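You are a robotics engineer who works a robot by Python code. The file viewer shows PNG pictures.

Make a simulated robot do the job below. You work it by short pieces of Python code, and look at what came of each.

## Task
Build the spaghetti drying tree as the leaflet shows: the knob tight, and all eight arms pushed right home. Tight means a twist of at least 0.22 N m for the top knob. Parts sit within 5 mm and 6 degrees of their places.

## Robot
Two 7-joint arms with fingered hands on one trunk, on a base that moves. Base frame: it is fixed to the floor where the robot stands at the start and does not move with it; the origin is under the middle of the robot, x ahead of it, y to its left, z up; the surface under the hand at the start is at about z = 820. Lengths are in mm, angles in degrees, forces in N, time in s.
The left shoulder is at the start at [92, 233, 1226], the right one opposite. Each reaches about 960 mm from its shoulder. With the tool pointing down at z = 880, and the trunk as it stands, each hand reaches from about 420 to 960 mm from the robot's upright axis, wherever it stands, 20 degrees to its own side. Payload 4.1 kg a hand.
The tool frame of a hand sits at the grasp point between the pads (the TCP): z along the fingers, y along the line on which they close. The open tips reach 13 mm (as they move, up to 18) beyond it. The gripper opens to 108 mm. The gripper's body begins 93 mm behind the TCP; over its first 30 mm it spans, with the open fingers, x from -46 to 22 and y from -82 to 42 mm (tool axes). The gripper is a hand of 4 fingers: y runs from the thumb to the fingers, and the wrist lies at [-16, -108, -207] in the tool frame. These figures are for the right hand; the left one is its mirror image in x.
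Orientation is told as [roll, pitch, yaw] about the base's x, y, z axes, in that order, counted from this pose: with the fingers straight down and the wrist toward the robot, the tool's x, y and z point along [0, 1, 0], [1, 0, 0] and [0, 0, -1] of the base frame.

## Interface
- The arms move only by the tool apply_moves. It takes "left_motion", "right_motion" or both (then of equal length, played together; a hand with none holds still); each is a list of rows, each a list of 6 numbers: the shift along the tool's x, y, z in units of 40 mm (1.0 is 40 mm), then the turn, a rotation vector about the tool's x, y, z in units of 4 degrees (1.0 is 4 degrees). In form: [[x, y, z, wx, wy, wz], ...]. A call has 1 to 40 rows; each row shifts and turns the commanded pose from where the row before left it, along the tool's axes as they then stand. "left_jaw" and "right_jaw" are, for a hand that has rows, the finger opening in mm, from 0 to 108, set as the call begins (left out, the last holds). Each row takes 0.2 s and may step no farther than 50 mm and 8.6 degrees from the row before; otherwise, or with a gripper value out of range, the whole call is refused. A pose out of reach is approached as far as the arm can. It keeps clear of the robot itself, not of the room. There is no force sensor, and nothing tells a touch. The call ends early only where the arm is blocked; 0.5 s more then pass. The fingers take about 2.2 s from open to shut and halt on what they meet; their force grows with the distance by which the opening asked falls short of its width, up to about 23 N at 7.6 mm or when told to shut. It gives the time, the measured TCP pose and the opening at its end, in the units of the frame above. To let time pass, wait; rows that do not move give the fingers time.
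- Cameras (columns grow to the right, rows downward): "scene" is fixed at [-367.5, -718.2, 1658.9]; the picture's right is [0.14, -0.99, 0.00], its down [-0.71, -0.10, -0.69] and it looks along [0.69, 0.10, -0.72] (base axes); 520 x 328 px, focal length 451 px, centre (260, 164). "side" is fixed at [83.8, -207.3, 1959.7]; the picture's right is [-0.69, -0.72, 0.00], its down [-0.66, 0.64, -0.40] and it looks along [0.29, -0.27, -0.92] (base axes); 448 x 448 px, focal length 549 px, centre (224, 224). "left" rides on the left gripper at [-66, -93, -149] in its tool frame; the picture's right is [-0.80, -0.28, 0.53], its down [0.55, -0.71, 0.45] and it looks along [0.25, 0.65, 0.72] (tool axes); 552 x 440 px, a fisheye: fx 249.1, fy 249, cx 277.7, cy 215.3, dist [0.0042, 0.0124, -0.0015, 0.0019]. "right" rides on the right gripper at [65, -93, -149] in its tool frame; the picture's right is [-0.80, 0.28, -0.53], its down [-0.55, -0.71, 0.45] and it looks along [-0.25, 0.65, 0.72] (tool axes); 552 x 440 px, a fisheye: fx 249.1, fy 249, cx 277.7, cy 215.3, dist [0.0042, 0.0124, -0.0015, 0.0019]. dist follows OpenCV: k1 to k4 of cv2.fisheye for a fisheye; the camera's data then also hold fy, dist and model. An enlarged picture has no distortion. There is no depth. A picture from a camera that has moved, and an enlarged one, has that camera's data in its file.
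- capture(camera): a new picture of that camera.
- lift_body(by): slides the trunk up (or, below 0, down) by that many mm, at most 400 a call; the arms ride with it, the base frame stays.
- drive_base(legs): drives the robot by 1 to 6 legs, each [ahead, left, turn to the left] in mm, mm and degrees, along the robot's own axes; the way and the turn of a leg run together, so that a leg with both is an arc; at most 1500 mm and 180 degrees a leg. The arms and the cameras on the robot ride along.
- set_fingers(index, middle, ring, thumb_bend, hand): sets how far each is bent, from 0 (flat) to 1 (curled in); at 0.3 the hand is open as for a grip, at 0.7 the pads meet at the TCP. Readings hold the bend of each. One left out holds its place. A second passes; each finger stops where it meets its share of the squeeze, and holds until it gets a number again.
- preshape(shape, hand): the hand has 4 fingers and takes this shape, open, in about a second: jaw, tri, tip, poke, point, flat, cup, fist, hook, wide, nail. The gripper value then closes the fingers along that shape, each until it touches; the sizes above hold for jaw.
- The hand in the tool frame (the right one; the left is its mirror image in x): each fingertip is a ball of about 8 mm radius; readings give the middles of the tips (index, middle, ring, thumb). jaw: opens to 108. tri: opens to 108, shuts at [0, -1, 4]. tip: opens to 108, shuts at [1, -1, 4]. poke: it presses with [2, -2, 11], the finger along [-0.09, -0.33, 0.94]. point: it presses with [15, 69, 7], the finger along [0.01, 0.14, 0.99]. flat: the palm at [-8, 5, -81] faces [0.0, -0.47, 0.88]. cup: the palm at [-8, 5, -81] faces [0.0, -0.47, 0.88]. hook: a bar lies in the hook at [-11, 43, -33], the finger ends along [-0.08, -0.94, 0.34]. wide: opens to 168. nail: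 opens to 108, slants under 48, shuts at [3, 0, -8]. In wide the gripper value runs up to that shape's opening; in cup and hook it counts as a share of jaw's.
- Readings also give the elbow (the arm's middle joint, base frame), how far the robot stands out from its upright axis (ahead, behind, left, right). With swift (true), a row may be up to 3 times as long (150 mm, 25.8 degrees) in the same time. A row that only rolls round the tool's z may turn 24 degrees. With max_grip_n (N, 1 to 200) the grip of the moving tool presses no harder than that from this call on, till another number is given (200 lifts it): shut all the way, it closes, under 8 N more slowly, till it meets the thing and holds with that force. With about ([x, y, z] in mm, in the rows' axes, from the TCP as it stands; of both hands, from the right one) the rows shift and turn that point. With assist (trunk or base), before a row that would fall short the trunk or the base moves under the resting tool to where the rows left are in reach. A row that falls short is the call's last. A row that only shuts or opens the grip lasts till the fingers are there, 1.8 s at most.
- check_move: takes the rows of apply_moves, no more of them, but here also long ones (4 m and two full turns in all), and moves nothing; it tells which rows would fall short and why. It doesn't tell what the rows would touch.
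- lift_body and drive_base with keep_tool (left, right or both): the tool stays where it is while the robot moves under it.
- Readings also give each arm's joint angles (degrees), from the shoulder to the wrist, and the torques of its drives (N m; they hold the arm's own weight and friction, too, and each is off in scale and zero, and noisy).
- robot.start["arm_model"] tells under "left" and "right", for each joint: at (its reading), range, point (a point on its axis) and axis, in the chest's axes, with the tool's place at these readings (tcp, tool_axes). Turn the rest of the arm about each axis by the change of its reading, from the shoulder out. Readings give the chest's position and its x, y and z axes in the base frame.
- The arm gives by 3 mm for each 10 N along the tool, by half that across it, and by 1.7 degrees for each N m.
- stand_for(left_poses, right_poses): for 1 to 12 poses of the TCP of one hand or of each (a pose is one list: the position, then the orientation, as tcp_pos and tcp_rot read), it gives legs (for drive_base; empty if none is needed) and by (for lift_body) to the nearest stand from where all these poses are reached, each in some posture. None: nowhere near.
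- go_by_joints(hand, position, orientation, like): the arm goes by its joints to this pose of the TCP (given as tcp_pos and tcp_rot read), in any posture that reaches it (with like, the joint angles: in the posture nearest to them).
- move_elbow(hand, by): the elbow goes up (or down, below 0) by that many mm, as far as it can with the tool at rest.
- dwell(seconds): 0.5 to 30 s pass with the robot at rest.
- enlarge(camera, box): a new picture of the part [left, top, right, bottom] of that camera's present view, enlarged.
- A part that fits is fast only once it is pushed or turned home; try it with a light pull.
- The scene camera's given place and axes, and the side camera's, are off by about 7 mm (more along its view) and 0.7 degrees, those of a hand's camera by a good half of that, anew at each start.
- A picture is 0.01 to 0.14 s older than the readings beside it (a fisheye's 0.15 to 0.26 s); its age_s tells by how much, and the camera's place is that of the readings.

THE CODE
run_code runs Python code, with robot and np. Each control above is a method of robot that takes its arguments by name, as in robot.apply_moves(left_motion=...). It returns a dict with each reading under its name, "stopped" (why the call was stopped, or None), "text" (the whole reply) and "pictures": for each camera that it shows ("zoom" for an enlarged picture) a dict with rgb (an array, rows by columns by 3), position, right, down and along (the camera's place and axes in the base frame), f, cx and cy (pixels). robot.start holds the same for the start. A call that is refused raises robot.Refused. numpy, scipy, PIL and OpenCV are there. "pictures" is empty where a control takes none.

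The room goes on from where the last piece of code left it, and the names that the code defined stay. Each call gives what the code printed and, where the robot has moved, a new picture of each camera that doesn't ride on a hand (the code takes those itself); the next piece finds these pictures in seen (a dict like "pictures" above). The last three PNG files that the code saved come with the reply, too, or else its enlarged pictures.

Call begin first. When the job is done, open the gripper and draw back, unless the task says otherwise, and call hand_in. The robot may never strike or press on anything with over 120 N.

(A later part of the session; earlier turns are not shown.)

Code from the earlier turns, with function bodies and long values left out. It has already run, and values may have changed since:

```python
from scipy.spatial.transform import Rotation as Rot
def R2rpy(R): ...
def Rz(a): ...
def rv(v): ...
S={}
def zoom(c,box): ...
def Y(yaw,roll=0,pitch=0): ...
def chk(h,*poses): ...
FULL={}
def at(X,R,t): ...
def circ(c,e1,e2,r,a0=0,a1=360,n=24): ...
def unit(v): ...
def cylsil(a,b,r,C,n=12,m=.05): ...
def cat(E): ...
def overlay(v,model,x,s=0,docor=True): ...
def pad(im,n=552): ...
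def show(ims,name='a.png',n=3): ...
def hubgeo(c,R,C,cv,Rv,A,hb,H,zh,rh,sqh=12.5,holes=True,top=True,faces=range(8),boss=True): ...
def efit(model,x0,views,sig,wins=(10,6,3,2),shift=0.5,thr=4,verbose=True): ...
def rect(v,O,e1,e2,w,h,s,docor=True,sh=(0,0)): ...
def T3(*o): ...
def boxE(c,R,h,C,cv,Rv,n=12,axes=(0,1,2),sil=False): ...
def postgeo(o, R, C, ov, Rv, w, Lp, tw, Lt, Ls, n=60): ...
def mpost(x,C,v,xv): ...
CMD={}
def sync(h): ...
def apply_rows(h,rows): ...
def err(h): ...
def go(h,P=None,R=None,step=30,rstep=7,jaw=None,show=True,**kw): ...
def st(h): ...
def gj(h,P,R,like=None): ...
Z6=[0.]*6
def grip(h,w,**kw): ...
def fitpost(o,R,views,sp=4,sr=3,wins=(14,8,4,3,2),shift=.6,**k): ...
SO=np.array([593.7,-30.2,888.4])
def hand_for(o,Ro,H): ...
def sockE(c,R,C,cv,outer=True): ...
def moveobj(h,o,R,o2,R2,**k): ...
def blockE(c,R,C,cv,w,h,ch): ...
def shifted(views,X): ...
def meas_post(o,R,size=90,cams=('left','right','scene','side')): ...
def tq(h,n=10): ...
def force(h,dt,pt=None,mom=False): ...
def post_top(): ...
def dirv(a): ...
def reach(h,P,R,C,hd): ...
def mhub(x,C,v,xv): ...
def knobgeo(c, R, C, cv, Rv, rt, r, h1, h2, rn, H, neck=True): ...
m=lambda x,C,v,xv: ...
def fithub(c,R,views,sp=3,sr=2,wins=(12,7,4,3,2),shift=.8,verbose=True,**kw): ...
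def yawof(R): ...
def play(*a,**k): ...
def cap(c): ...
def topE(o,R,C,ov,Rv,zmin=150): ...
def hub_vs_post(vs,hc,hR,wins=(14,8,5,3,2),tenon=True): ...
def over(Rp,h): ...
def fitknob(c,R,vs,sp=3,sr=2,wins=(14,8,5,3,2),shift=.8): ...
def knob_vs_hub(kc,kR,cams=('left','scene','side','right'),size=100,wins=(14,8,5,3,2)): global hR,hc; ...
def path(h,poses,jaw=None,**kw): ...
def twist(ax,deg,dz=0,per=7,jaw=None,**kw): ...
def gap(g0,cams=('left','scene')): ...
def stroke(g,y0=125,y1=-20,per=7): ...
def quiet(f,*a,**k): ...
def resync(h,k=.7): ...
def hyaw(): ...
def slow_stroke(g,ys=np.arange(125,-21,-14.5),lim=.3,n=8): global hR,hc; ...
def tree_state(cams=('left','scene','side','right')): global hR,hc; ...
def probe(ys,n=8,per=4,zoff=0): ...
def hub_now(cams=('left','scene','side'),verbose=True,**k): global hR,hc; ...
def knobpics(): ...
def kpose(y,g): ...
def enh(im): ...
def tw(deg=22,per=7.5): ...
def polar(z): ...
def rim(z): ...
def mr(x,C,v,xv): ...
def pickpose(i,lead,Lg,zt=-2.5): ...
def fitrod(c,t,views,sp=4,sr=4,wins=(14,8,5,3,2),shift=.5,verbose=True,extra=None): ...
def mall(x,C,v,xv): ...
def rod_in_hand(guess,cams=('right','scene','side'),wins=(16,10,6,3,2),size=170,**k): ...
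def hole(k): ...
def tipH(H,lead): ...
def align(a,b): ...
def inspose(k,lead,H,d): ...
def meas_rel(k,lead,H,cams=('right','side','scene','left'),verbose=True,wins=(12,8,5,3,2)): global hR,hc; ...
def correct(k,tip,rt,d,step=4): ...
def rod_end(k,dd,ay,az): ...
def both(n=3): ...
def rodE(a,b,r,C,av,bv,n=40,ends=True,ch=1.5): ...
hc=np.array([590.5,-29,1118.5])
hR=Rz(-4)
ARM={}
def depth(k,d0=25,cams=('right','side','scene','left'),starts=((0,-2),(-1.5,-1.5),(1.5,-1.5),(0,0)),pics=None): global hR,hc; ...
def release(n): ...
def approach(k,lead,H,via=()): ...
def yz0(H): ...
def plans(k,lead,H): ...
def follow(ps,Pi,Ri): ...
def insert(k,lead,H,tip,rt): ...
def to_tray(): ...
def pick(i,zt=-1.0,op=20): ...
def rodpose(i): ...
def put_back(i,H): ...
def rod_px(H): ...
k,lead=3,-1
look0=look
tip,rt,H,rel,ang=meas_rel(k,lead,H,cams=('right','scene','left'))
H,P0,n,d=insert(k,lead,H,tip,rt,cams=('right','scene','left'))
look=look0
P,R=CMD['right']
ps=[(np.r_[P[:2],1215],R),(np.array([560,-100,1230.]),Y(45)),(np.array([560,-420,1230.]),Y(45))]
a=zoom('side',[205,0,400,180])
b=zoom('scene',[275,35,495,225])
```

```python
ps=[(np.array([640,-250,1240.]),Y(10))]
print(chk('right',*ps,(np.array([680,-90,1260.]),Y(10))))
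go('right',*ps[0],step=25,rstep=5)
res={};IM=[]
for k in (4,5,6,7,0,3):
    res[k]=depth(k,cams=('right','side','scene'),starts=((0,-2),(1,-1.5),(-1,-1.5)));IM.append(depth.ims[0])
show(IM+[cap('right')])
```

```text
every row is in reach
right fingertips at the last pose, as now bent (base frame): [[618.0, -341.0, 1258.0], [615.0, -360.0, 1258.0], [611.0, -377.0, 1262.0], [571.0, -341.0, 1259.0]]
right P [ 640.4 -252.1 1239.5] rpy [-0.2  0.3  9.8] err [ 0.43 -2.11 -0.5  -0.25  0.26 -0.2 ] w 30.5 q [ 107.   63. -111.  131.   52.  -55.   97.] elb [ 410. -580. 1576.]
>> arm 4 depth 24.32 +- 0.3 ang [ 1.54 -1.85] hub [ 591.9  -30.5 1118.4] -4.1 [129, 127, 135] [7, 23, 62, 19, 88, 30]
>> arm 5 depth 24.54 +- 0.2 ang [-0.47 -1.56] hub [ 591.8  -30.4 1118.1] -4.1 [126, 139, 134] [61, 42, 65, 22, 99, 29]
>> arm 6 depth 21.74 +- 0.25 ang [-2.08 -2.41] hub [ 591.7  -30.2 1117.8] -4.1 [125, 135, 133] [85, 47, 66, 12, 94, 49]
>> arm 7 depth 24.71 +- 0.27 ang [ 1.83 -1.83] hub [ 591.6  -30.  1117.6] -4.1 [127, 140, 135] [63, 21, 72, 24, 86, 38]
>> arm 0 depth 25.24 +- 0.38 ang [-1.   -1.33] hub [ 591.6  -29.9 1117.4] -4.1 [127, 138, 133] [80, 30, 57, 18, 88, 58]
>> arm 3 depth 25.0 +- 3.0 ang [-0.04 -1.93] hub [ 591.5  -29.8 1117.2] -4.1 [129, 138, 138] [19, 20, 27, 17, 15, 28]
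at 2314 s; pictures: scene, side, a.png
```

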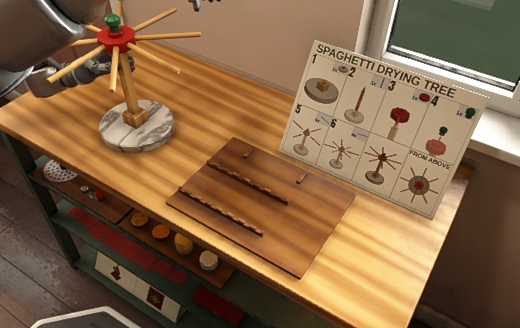

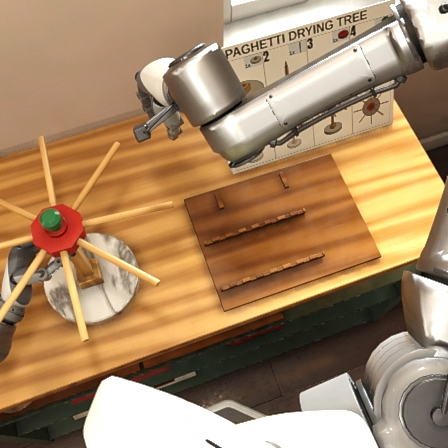

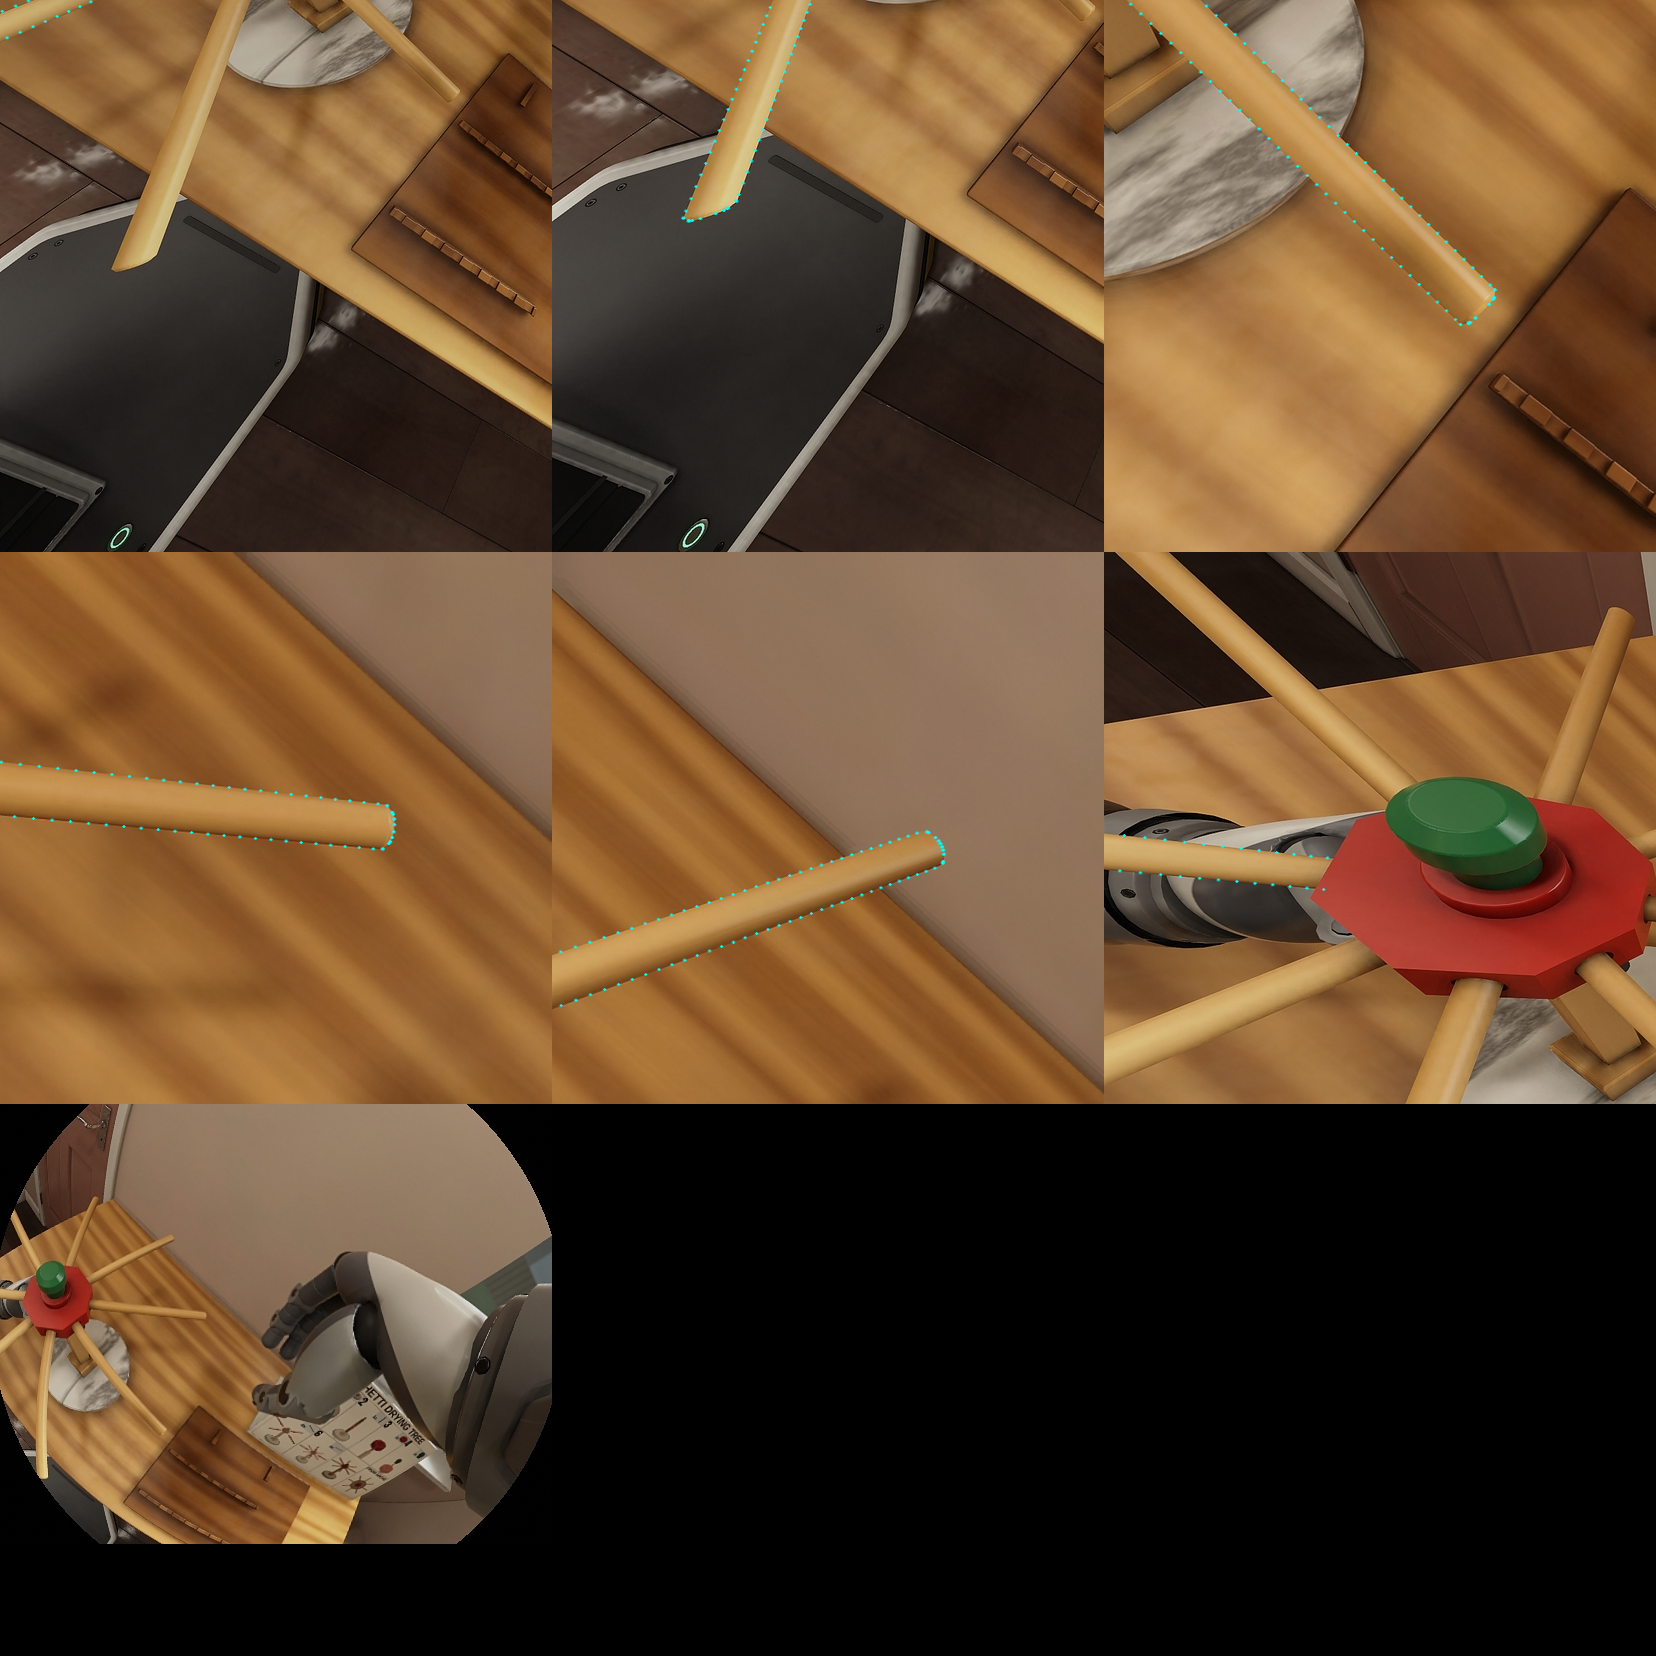

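```python
def push_prep(k,lead=1,gap=6):
    x=ARM[k];e,t=rod_end(k,*x);th=unit([t[0],t[1],0]);a=np.degrees(np.arctan2(t[1],t[0]))
    yaw=(a+90*lead+90)%360-90;Rq=Y(yaw)
    tip=np.array([9.5,11,4.]) if lead>0 else np.array([-28,11,0.5])
    tip=np.array(S['right_fingertips'][0 if lead>0 else 2])*.5+tip*.5+[0,1,-1.5]
    return at(e+th*(8+gap),Rq,tip),Rq,e,th
play('right',[Z6]*3,jaw=6,max_grip_n=200);print(S['right_fingertips'])
k=6;Pq,Rq,e,th=push_prep(k);print(Pq,R2rpy(Rq),chk('right',(np.r_[Pq[:2],1200],Rq),(Pq,Rq),(Pq-th*20,Rq)))
go('right',np.r_[Pq[:2],1200],Rq,step=20,rstep=5);resync('right');go('right',Pq+[0,0,35],Rq,step=20);resync('right',.6);go('right',Pq,Rq,step=8)
show([look(cm,e,70) for cm in('right','scene','side')])
```

```text
[[9.5, 10.3, 4.8], [-9.1, 10.6, 5.1], [-27.4, 11.1, 0.0], [-0.3, -11.5, 3.8]]
[ 557.48 -250.91 1099.76] [ 0.    0.   -6.16] every row is in reach
right fingertips at the last pose, as now bent (base frame): [[442.0, -424.0, 1095.0], [434.0, -440.0, 1094.0], [425.0, -456.0, 1099.0], [418.0, -421.0, 1096.0]]
right P [ 558.  -252.4 1199.9] rpy [ 0.2  0.  -6.4] err [ 0.47 -1.48 -0.1   0.2  -0.02 -0.24] w 4.9 q [ 111.   57. -121.  144.   44.  -69.  129.] elb [ 424. -546. 1594.]
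right P [ 556.5 -252.7 1134. ] rpy [ 0.1  0.1 -6.3] err [-1.03 -1.77 -0.76  0.11  0.09 -0.14] w 4.9 q [ 102.   53. -124.  141.   34.  -71.  134.] elb [ 453. -537. 1538.]
right P [ 557.8 -251.3 1099.4] rpy [ 0.1  0.1 -6.3] err [ 0.33 -0.35 -0.36  0.11  0.09 -0.14] w 4.9 q [  98.   50. -126.  139.   29.  -71.  136.] elb [ 462. -531. 1510.]
at 2321 s; pictures: scene, side, a.png
```

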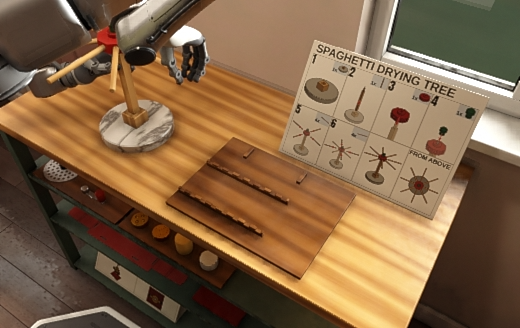

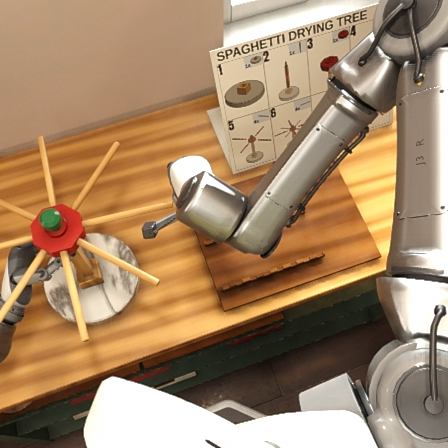

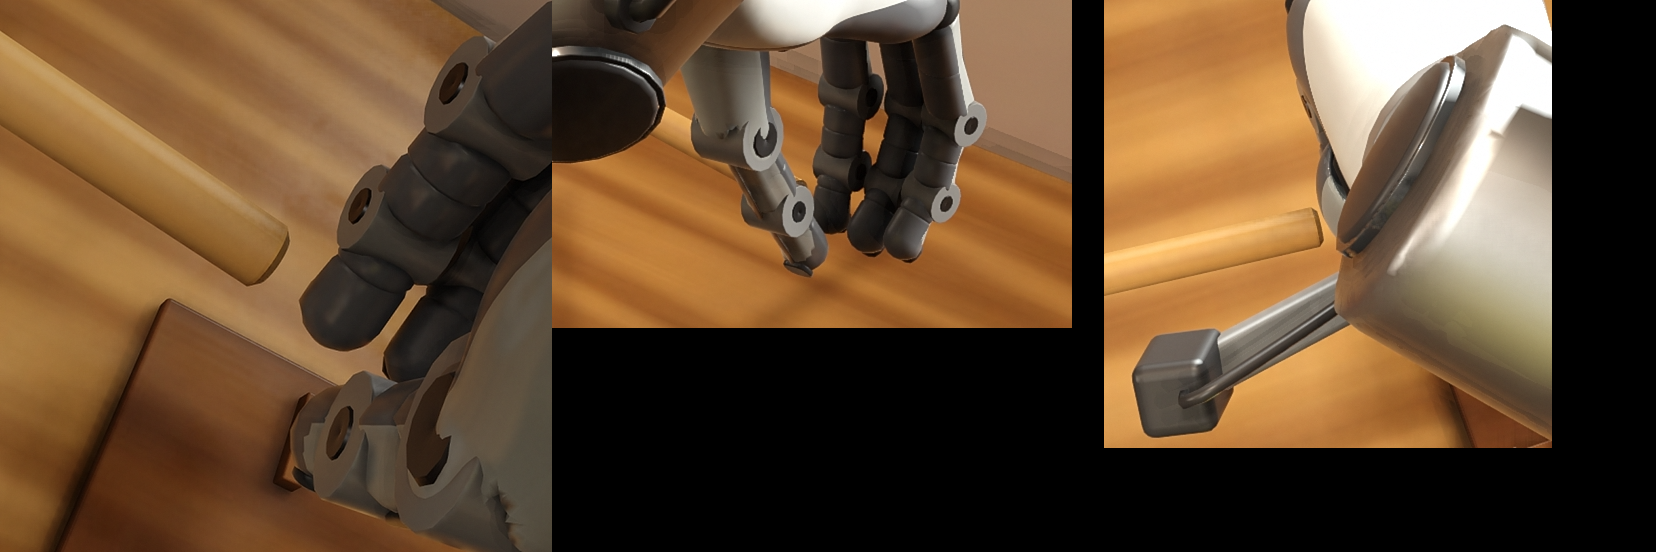

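```python
def push_do(th,Fmax=7,ds=(3,5,6.5,8,9.5,11,12.5,14,15.5,17,18.5,20)):
    T0,TL0=both(3);P0=CMD['right'][0].copy();log=[]
    for d in ds:
        go('right',P0-th*d,step=1.5,show=False);a_,b_=both(2);F=force('right',a_-T0)[:3];FL=force('left',b_-TL0)[:3]
        log.append((d,round(float(F@th),1),round(float(np.linalg.norm(np.cross(F,th))),1),round(float(-FL@th),1)))
        if F@th>Fmax or np.linalg.norm(np.cross(F,th))>4: break
    print('>> travel,push,side,left',log)
    for dd in np.arange(d-2,-1,-3): go('right',P0-th*dd,step=1.5,show=False)
    go('right',P0+th*2,step=2,show=False)
push_do(th)
go('right',CMD['right'][0]+[0,0,60],step=12,show=False)
depth(6,cams=('right','side','scene'));show(depth.ims)
```

```text
>> travel,push,side,left [(3, -0.4, 0.3, 0.1), (5, -0.2, 0.2, 0.2), (6.5, -0.2, 0.1, -1.1), (8, 0.0, 0.4, -0.8), (9.5, 1.1, 0.4, 0.3), (11, 2.7, 0.5, 2.8), (12.5, 3.5, 0.8, 3.1), (14, 4.5, 1.6, 4.4), (15.5, 6.1, 1.8, 4.9), (17, 8.0, 3.4, 7.0)]
>> arm 6 depth 23.64 +- 0.26 ang [-1.97 -2.1 ] hub [ 590.4  -27.9 1117.2] -3.6 [117, 136, 116] [68, 27, 42, 13, 97, 53]
at 2348 s; pictures: scene, side, a.png
```

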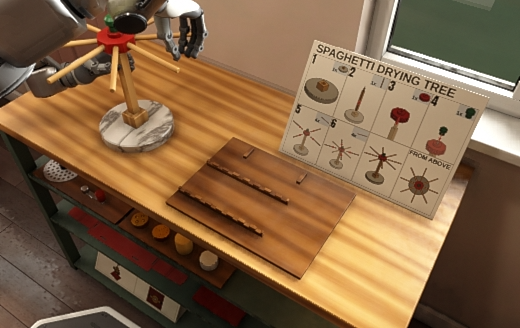

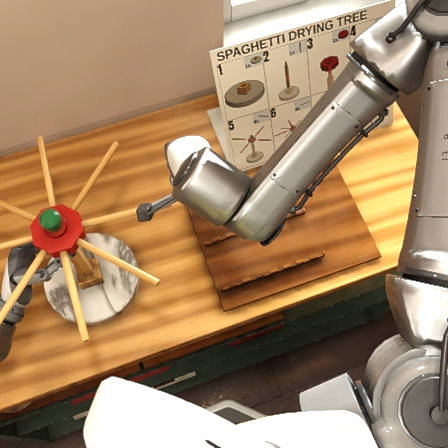

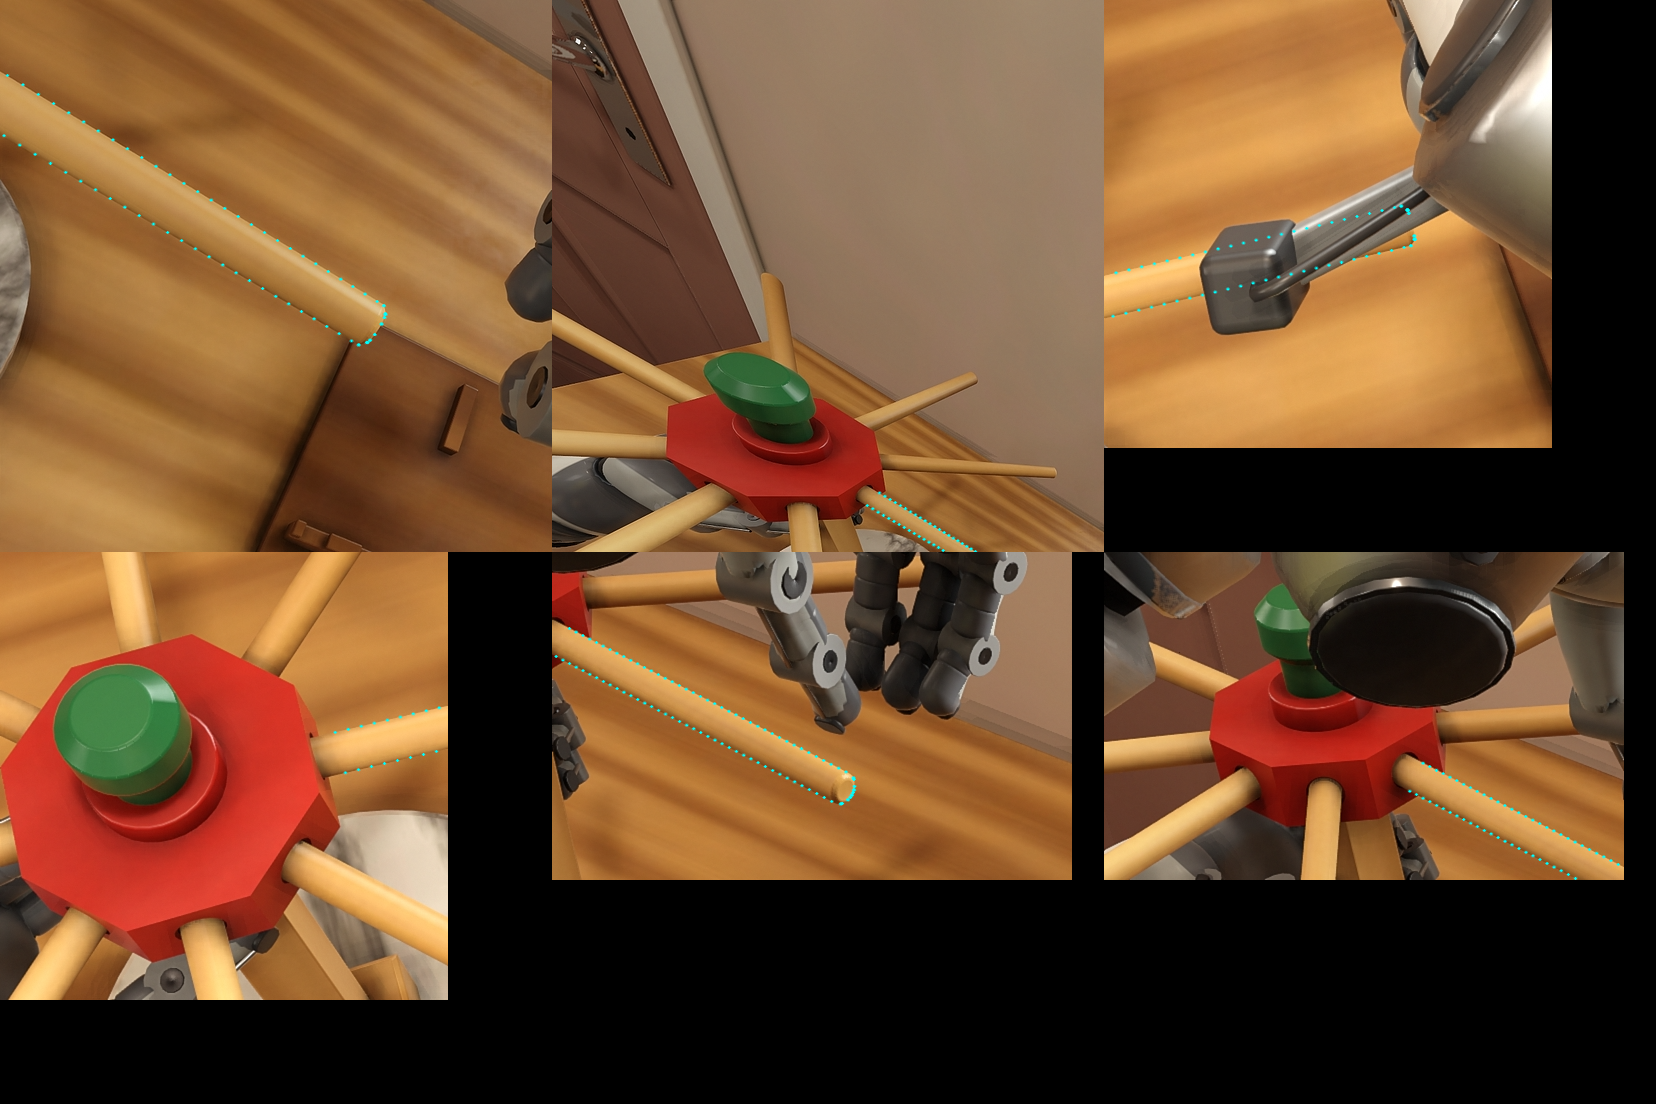

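```python
go('right',[640,-250,1240.],Y(10),step=25,rstep=5)
for k in (6,5,7,0): depth(k,cams=('right','side','scene'),starts=((0,-2),(1,-1.5),(-1.5,-1.5)))
ps=[(np.array([660,-20,1270.]),Y(10))];print(chk('right',*ps))
go('right',*ps[0],step=25,rstep=5);IM=[]
for k in (1,2,3): depth(k,cams=('right','side','scene'),starts=((0,-2),(1,-1.5),(-1.5,-1.5)));IM.append(depth.ims[0])
show(IM+[cap('right')])
```

```text
right P [ 641.4 -250.3 1237.8] rpy [0.1 0.1 9.9] err [ 1.41 -0.3  -2.2   0.08  0.12 -0.1 ] w 4.6 q [ 116.   60. -122.  130.   50.  -48.  103.] elb [ 403. -556. 1615.]
>> arm 6 depth 23.72 +- 0.25 ang [-1.93 -2.07] hub [ 589.9  -28.4 1117.2] -3.9 [131, 137, 130] [85, 47, 68, 12, 98, 51]
>> arm 5 depth 24.28 +- 0.2 ang [-0.5  -1.54] hub [ 589.9  -28.5 1117.1] -3.9 [128, 131, 139] [61, 43, 64, 22, 97, 30]
>> arm 7 depth 24.79 +- 0.27 ang [ 1.78 -1.72] hub [ 589.8  -28.4 1117. ] -3.9 [129, 131, 138] [64, 19, 74, 22, 86, 37]
>> arm 0 depth 25.51 +- 0.38 ang [-1.09 -1.2 ] hub [ 589.8  -28.4 1117. ] -3.9 [127, 129, 136] [82, 30, 62, 17, 88, 56]
every row is in reach
right fingertips at the last pose, as now bent (base frame): [[612.0, -262.0, 1266.0], [609.0, -281.0, 1265.0], [605.0, -298.0, 1270.0], [588.0, -266.0, 1267.0]]
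right P [ 659.1  -19.4 1267.4] rpy [ 0.   0.1 10. ] err [-0.89  0.55 -2.6  -0.02  0.1  -0.  ] w 4.6 q [ 121.   29. -110.  109.   70.  -53.  106.] elb [ 459. -350. 1631.]
>> arm 1 depth 23.94 +- 0.6 ang [ 1.14 -2.35] hub [ 589.6  -28.7 1117.1] -3.9 [89, 134, 135] [59, 16, 28, 15, 75, 52]
>> arm 2 depth 26.2 +- 0.39 ang [-0.97 -1.55] hub [ 589.6  -28.7 1117.1] -3.9 [91, 134, 139] [64, 39, 19, 13, 64, 36]
>> arm 3 depth 24.52 +- 0.22 ang [ 0.32 -1.8 ] hub [ 589.6  -28.7 1117.1] -3.9 [92, 129, 135] [75, 27, 26, 19, 69, 35]
at 2355 s; pictures: scene, side, a.png
```

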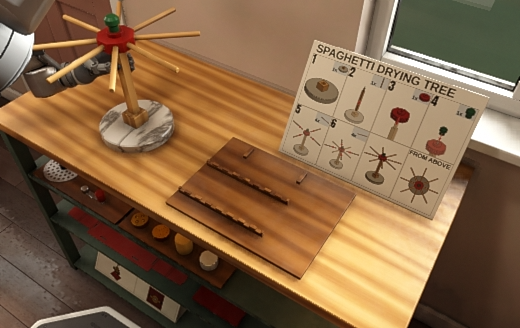

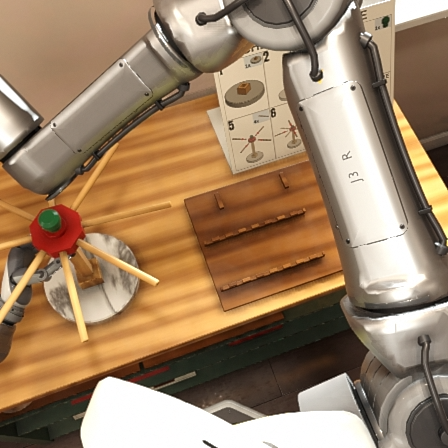

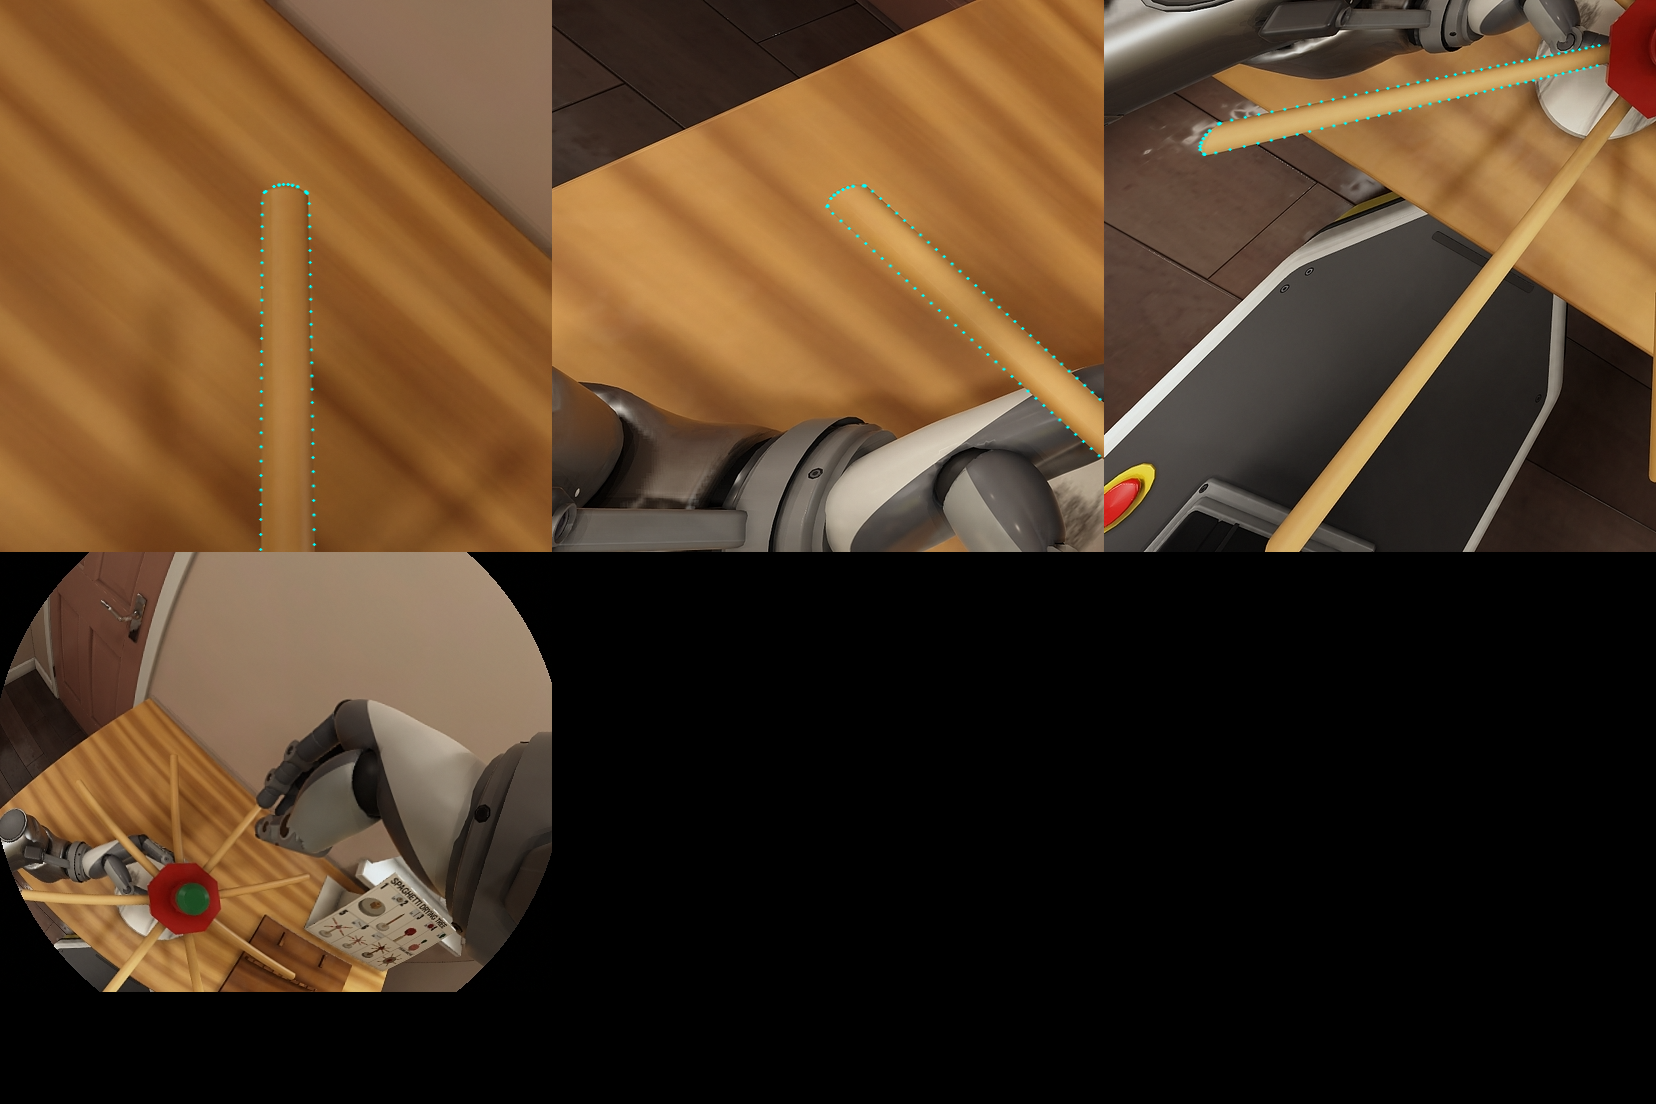

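```python
print({k:v.round(1).tolist() for k,v in ARM.items()})
for k in (1,5,7,0,4):
  for lead in (1,-1):
    Pq,Rq,e,th=push_prep(k,lead)
    print(k,lead,Pq.round(),R2rpy(Rq).round(),chk('right',(np.r_[Pq[:2],1165],Rq),(Pq,Rq),(Pq-th*20,Rq)).split('\n')[0][:200])
```

```text
{0: [25.5, -1.1, -1.2], 2: [26.2, -1.0, -1.6], 4: [24.3, 1.5, -1.9], 7: [24.8, 1.8, -1.7], 1: [23.9, 1.1, -2.3], 5: [24.3, -0.5, -1.5], 3: [24.5, 0.3, -1.8], 6: [23.7, -1.9, -2.1]}
1 1 [ 762.  111. 1101.] [  0.   0. 132.] right hand would fall short: row 9, 10, 11, 12, 13, 14 (row 9: the arm is stretched; short by 12.0 mm and 7.0 degrees; no clear posture reaches the last pose from here; it does with the base 200.0 mm 
1 -1 [ 760.  141. 1097.] [  0.   0. -48.] right hand would fall short: row 4, 5, 6, 7, 8 (row 4: the arm would meet the robot's body; short by 7.0 mm and 2.0 degrees; no clear posture reaches the last pose from here; it does with the base 71.
5 1 [ 415. -164. 1102.] [  0.   0. -49.] right hand would fall short: row 6, 7, 8, 9 (row 6: joint 4, 6, 7 at its end (1 is at the shoulder); short by 48.0 mm and 9.0 degrees; another posture of the arm reaches the last pose; with assist the
5 -1 [ 416. -194. 1098.] [  0.   0. 131.] every row is in reach
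7 1 [ 730. -199. 1104.] [ 0.  0. 43.] every row is in reach
7 -1 [ 760. -196. 1100.] [   0.    0. -137.] right hand would fall short: row 13, 14, 15, 16 (row 13: joint 6 at its end (1 is at the shoulder); short by 14.0 mm and 9.0 degrees; no clear posture reaches the last pose from here; it does with the
0 1 [ 807.  -58. 1105.] [ 0.  0. 85.] every row is in reach
0 -1 [ 828.  -37. 1101.] [  0.   0. -95.] right hand would fall short: row 7, 8, 9, 10, 11, 12 (row 7: the arm is stretched; short by 9.0 mm and 4.0 degrees; no clear posture reaches the last pose from here; it does with the base 200.0 mm ahe
4 1 [ 370.   -7. 1100.] [  0.   0. -92.] right hand would fall short: row 6, 7, 8, 9, 10, 11, 12 (row 6: the arm would meet the robot's body; short by 10.0 mm and 3.0 degrees; another posture of the arm reaches the last pose; with assist the
4 -1 [ 350.  -30. 1096.] [ 0.  0. 88.] every row is in reach
at 2355 s; pictures: scene, side
```

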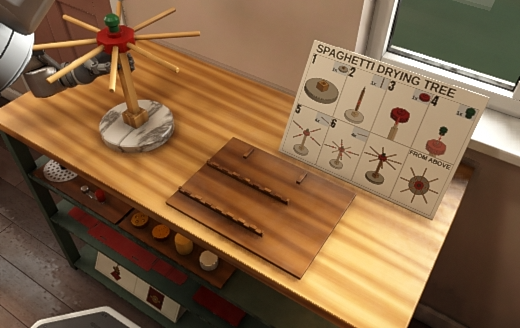

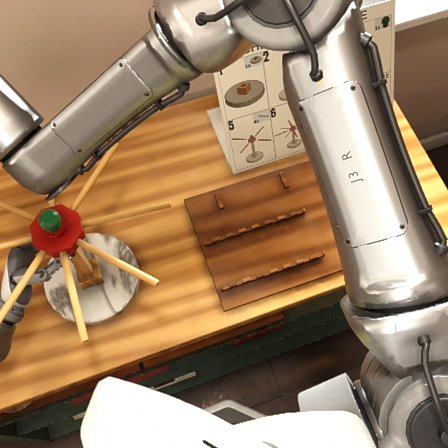

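```python
go('right',[620,-300,1230.],Y(30),step=25,rstep=5)
ims=tree_state(cams=('left','scene','side','right'))
print(S['left_grip_width'],S['left_bend'],S['left_fingertips']);st('left')
for j in (15,19,24,32): play('left',[Z6]*3,jaw=j);print(j,S['left_grip_width'],S['left_fingertips'])
play('left',[Z6]*6,jaw=60);st('left')
ims=tree_state(cams=('left','scene','side','right'));show(ims)
```

```text
right P [ 619.3 -299.6 1229.5] rpy [-0.2  0.1 29.9] err [-0.7   0.39 -0.5  -0.22 -0.01 -0.1 ] w 4.6 q [ 115.   72. -127.  132.   48.  -31.   77.] elb [ 355. -617. 1600.]
fit [ 0.21  0.44 -0.33  0.37  0.04 -0.19] sd [0.3  0.43 0.32 0.08 0.08 0.09] inl [(79, 104), (126, 180), (128, 152), (115, 164)] sh [[1.0, -0.1], [-1.0, -0.3], [1.5, -0.1], [1.0, 0.9]]
hub [ 589.81  -28.26 1116.82] [ 0.12 -0.4  -4.08]
fit [-2.36  0.45 -2.4   0.06 -0.54 -3.05] sd [0.39 0.45 0.19 0.09 0.1  0.18] inl [(116, 138), (128, 138), (113, 138)] sh [[-0.7, 0.1], [0.0, 0.6], [0.5, 0.6]]
base dx dy yaw, post rot [-2.36  0.45 -2.4   0.06 -0.54 -3.05]
15.4 [0.68, 0.67, 0.67, 0.59] [[-7.9, 10.9, 3.5], [10.3, 11.7, 4.0], [26.1, 13.1, -1.0], [0.7, -21.2, 1.8]]
left P [ 594.8  -25.9 1035.9] rpy [-105.    -0.1   -1.9] err [-0.18 -0.83  0.9  -0.   -0.1   0.1 ] w 15.4 q [  4.  24. -13.  92. 132. -41.  -4.] elb [ 172.  260. 1056.]
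15 15.9 [[-7.9, 13.5, 4.0], [8.9, 13.1, 4.7], [26.7, 12.7, 0.1], [0.8, -21.1, 2.8]]
19 17.9 [[-9.0, 14.9, 4.4], [9.3, 15.1, 4.7], [27.0, 15.8, 0.2], [0.2, -23.7, 4.0]]
24 23.1 [[-9.1, 19.0, 5.3], [9.5, 18.8, 5.3], [27.4, 19.9, -0.4], [1.3, -20.9, 3.0]]
32 29.1 [[-9.0, 23.1, 5.4], [10.1, 23.1, 4.9], [27.3, 24.0, 0.0], [1.3, -23.3, 3.1]]
left P [ 594.5  -25.3 1035.6] rpy [-104.9    0.    -1.9] err [-0.41 -0.28  0.6   0.1  -0.    0.1 ] w 58.5 q [  4.  24. -13.  92. 132. -41.  -4.] elb [ 169.  263. 1056.]
fit [ 1.33  0.83 -0.23 -0.16  0.32 -0.28] sd [0.3  0.43 0.32 0.08 0.08 0.09] inl [(80, 104), (125, 180), (131, 152), (117, 164)] sh [[0.8, -0.2], [-0.8, -0.5], [1.6, -0.4], [1.1, 0.8]]
hub [ 591.13  -27.43 1116.59] [-0.07 -0.09 -4.37]
fit [-2.28  0.43 -2.35 -0.17 -0.1  -3.3 ] sd [0.39 0.45 0.19 0.1  0.1  0.18] inl [(114, 138), (125, 138), (108, 138)] sh [[-0.7, 0.1], [0.0, 0.7], [0.4, 0.6]]
base dx dy yaw, post rot [-2.28  0.43 -2.35 -0.17 -0.1  -3.3 ]
at 2368 s; pictures: scene, side, a.png
```

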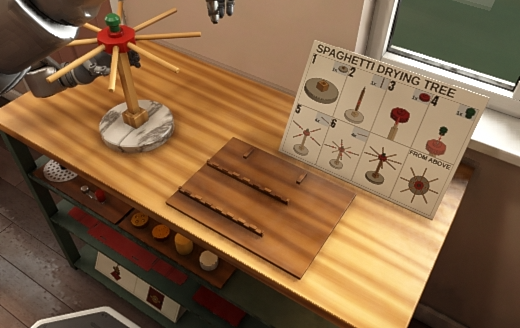

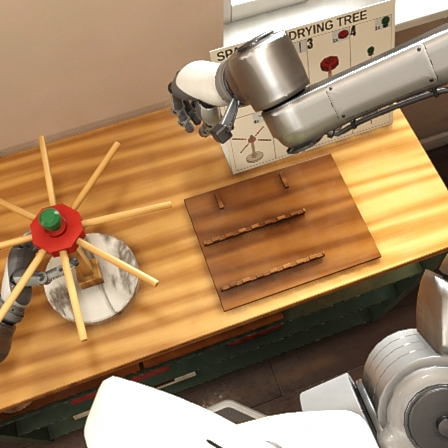

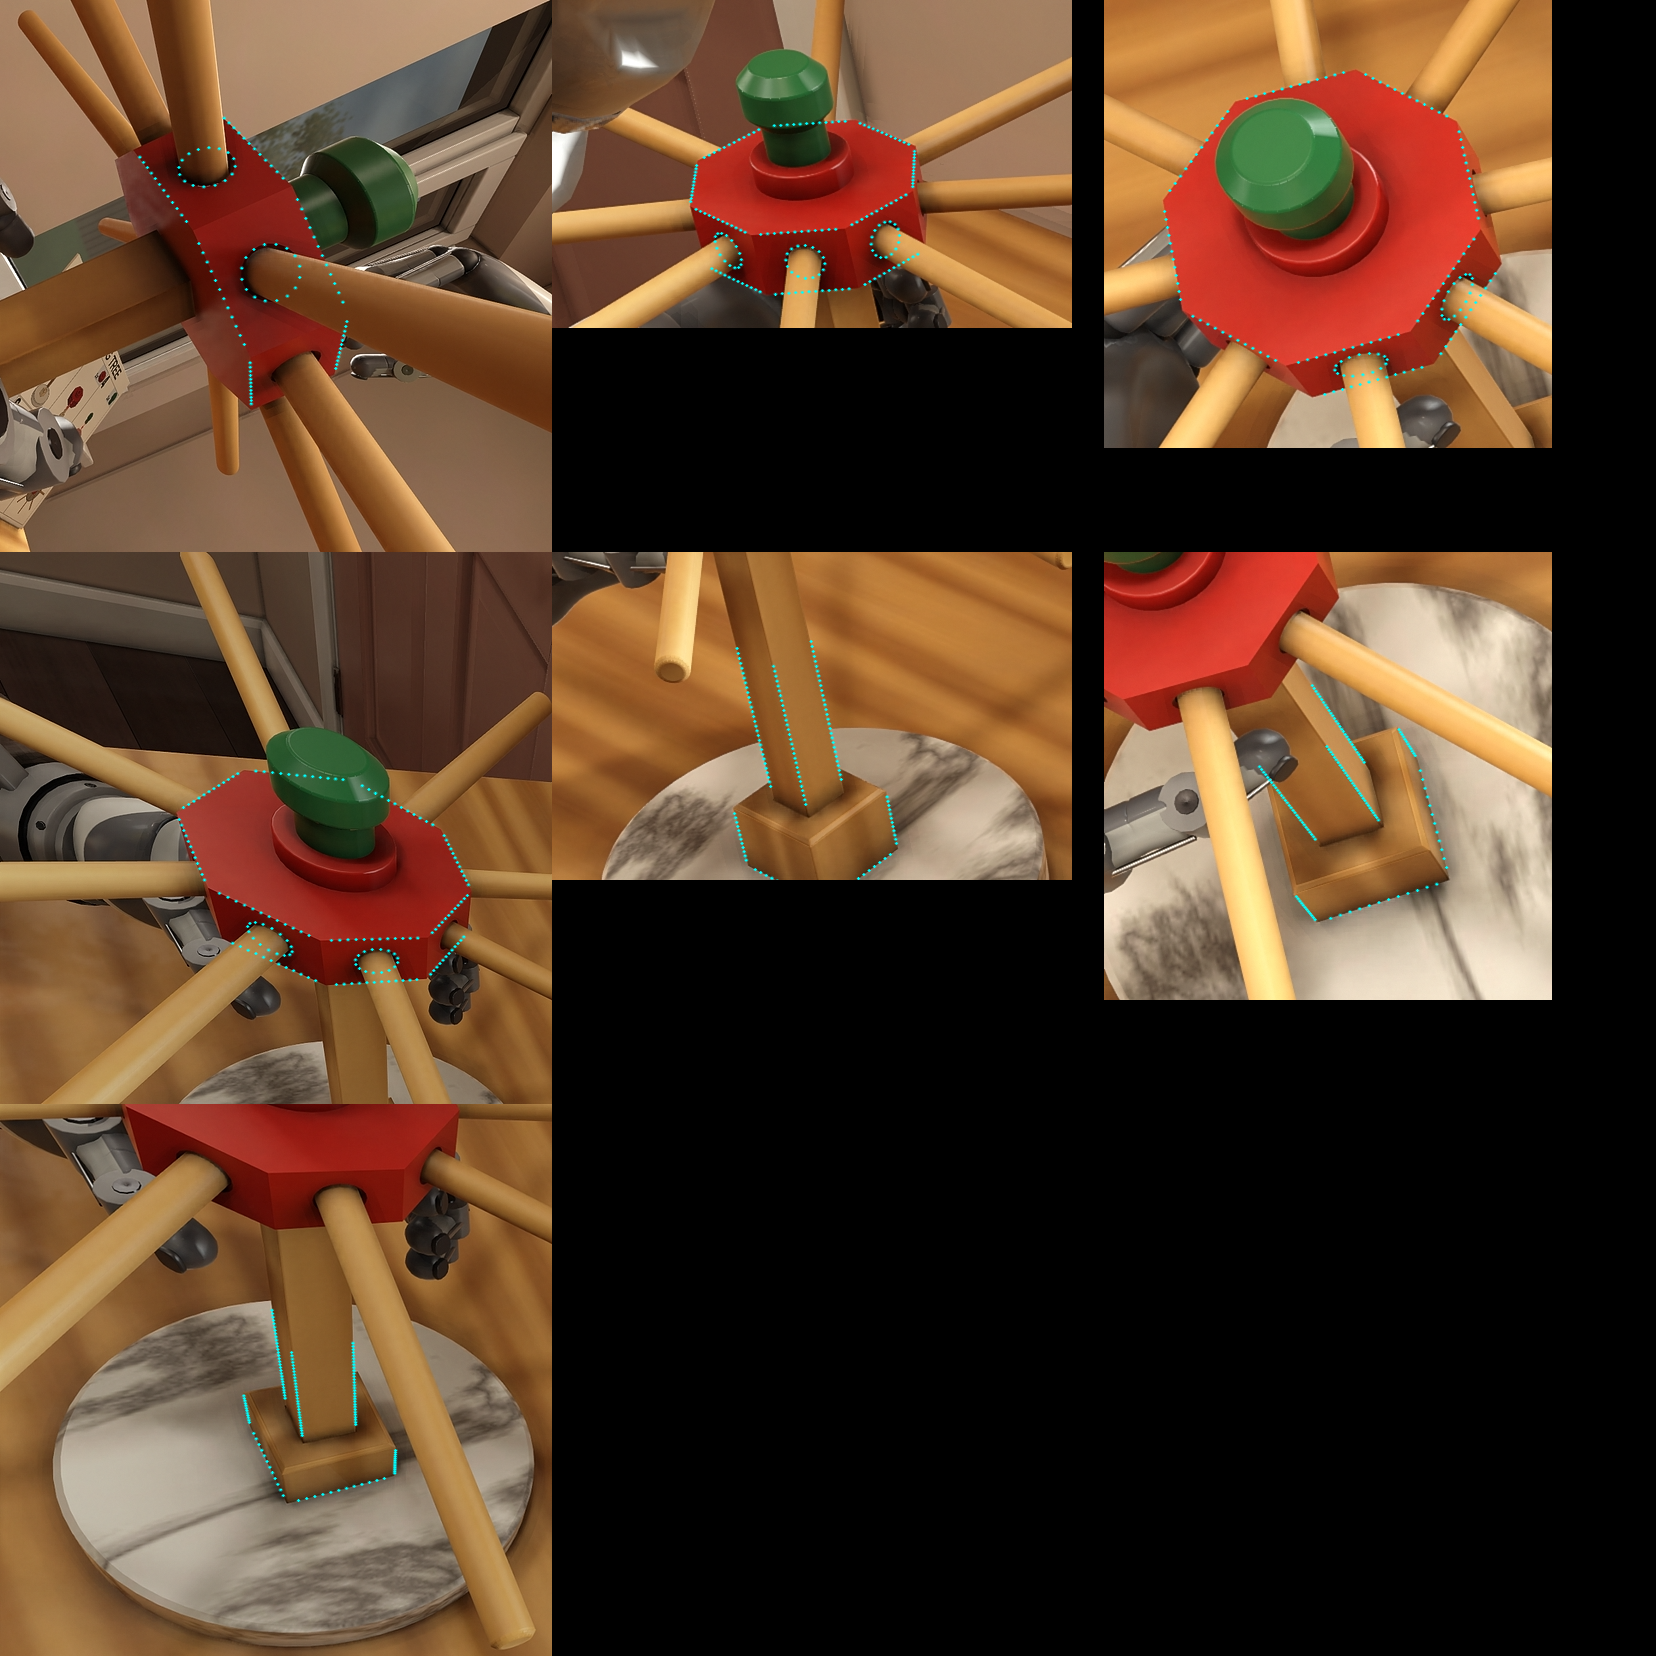

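```python
def yaws(cams=('scene','side','right'),pr=True):
    global hc,hR
    vs=[look(c,hc-[0,0,6],120) for c in cams]
    hc,hR=fithub(hc,hR,vs,sp=[2,2,.5],sr=[.7,.7,2],shift=1.5,boss=False,verbose=False);ims=efit.ims
    vs=[look(c,SO+[0,0,30],130) for c in cams]
    m=lambda x,C,v,xv: blockE(SO+[x[0],x[1],0],Rz(x[2]),C,SO,47.85,36.1,2)+boxE(SO+[x[0],x[1],0]+rv(x[3:6])@[0,0,45],rv(x[3:6]),[11,11,40],C,SO+[0,0,45],np.eye(3),30,axes=(2,))
    x=efit(m,[-2.3,.4,-2.3,0,0,-2.5],vs,[2,2,2,1,1,2],wins=(10,6,3,2),shift=.7,verbose=False)
    print('>> hub',hc.round(1),Rot.from_matrix(hR).as_euler('xyz',degrees=True).round(2),'base',(SO[:2]+x[:2]).round(1),'yaw',x[2].round(2),'post',x[3:].round(2),'hub-base',round(yawof(hR)-x[2],2));yaws.ims=ims+efit.ims;yaws.x=x
    return yawof(hR)-x[2]
yaws()
P,R=CMD['left'];print(P,SO)
go('left',P+[-2,0,0],R,show=False)
play('left',[Z6]*4,jaw=34,max_grip_n=5);play('left',[Z6]*10,jaw=0,max_grip_n=5);print(S['left_grip_width'],S['left_fingertips'])
yaws()
P,R=CMD['left'];A=np.r_[SO[:2]+yaws.x[:2],P[2]]
for a in (1,2,3):
    go('left',A+Rz(a)@(P-A),Rz(a)@R,rstep=.5,show=False);d=yaws()
    if d>-.2: break
```

```text
>> hub [ 591.3  -28.  1116.5] [-0.02 -0.15 -4.35] base [591.3 -29.8] yaw -2.41 post [-0.15 -0.09 -3.34] hub-base -1.94
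[ 594.95  -25.02 1035.  ] [593.7 -30.2 888.4]
18.2 [[-8.5, 13.8, 2.9], [9.8, 14.8, 4.0], [28.0, 14.1, 0.4], [1.0, -20.1, 3.3]]
>> hub [ 589.1  -28.5 1116.5] [ 0.2  -0.61 -3.8 ] base [591.1 -29.7] yaw -2.48 post [ 0.02 -0.72 -2.73] hub-base -1.32
>> hub [ 588.9  -28.1 1116.6] [ 0.05 -0.63 -3.46] base [591.1 -29.6] yaw -2.53 post [-0.2  -0.7  -2.38] hub-base -0.93
>> hub [ 589.6  -28.  1116.5] [ 0.03 -0.52 -3.16] base [591.  -29.6] yaw -2.58 post [-0.26 -0.52 -2.07] hub-base -0.58
>> hub [ 589.   -29.3 1116.5] [ 0.31 -0.56 -2.68] base [591.2 -29.8] yaw -2.43 post [ 0.25 -0.72 -1.68] hub-base -0.26
at 2378 s; pictures: scene, side, 4920_zoom.png, 4922_zoom.png, 4924_zoom.png
```

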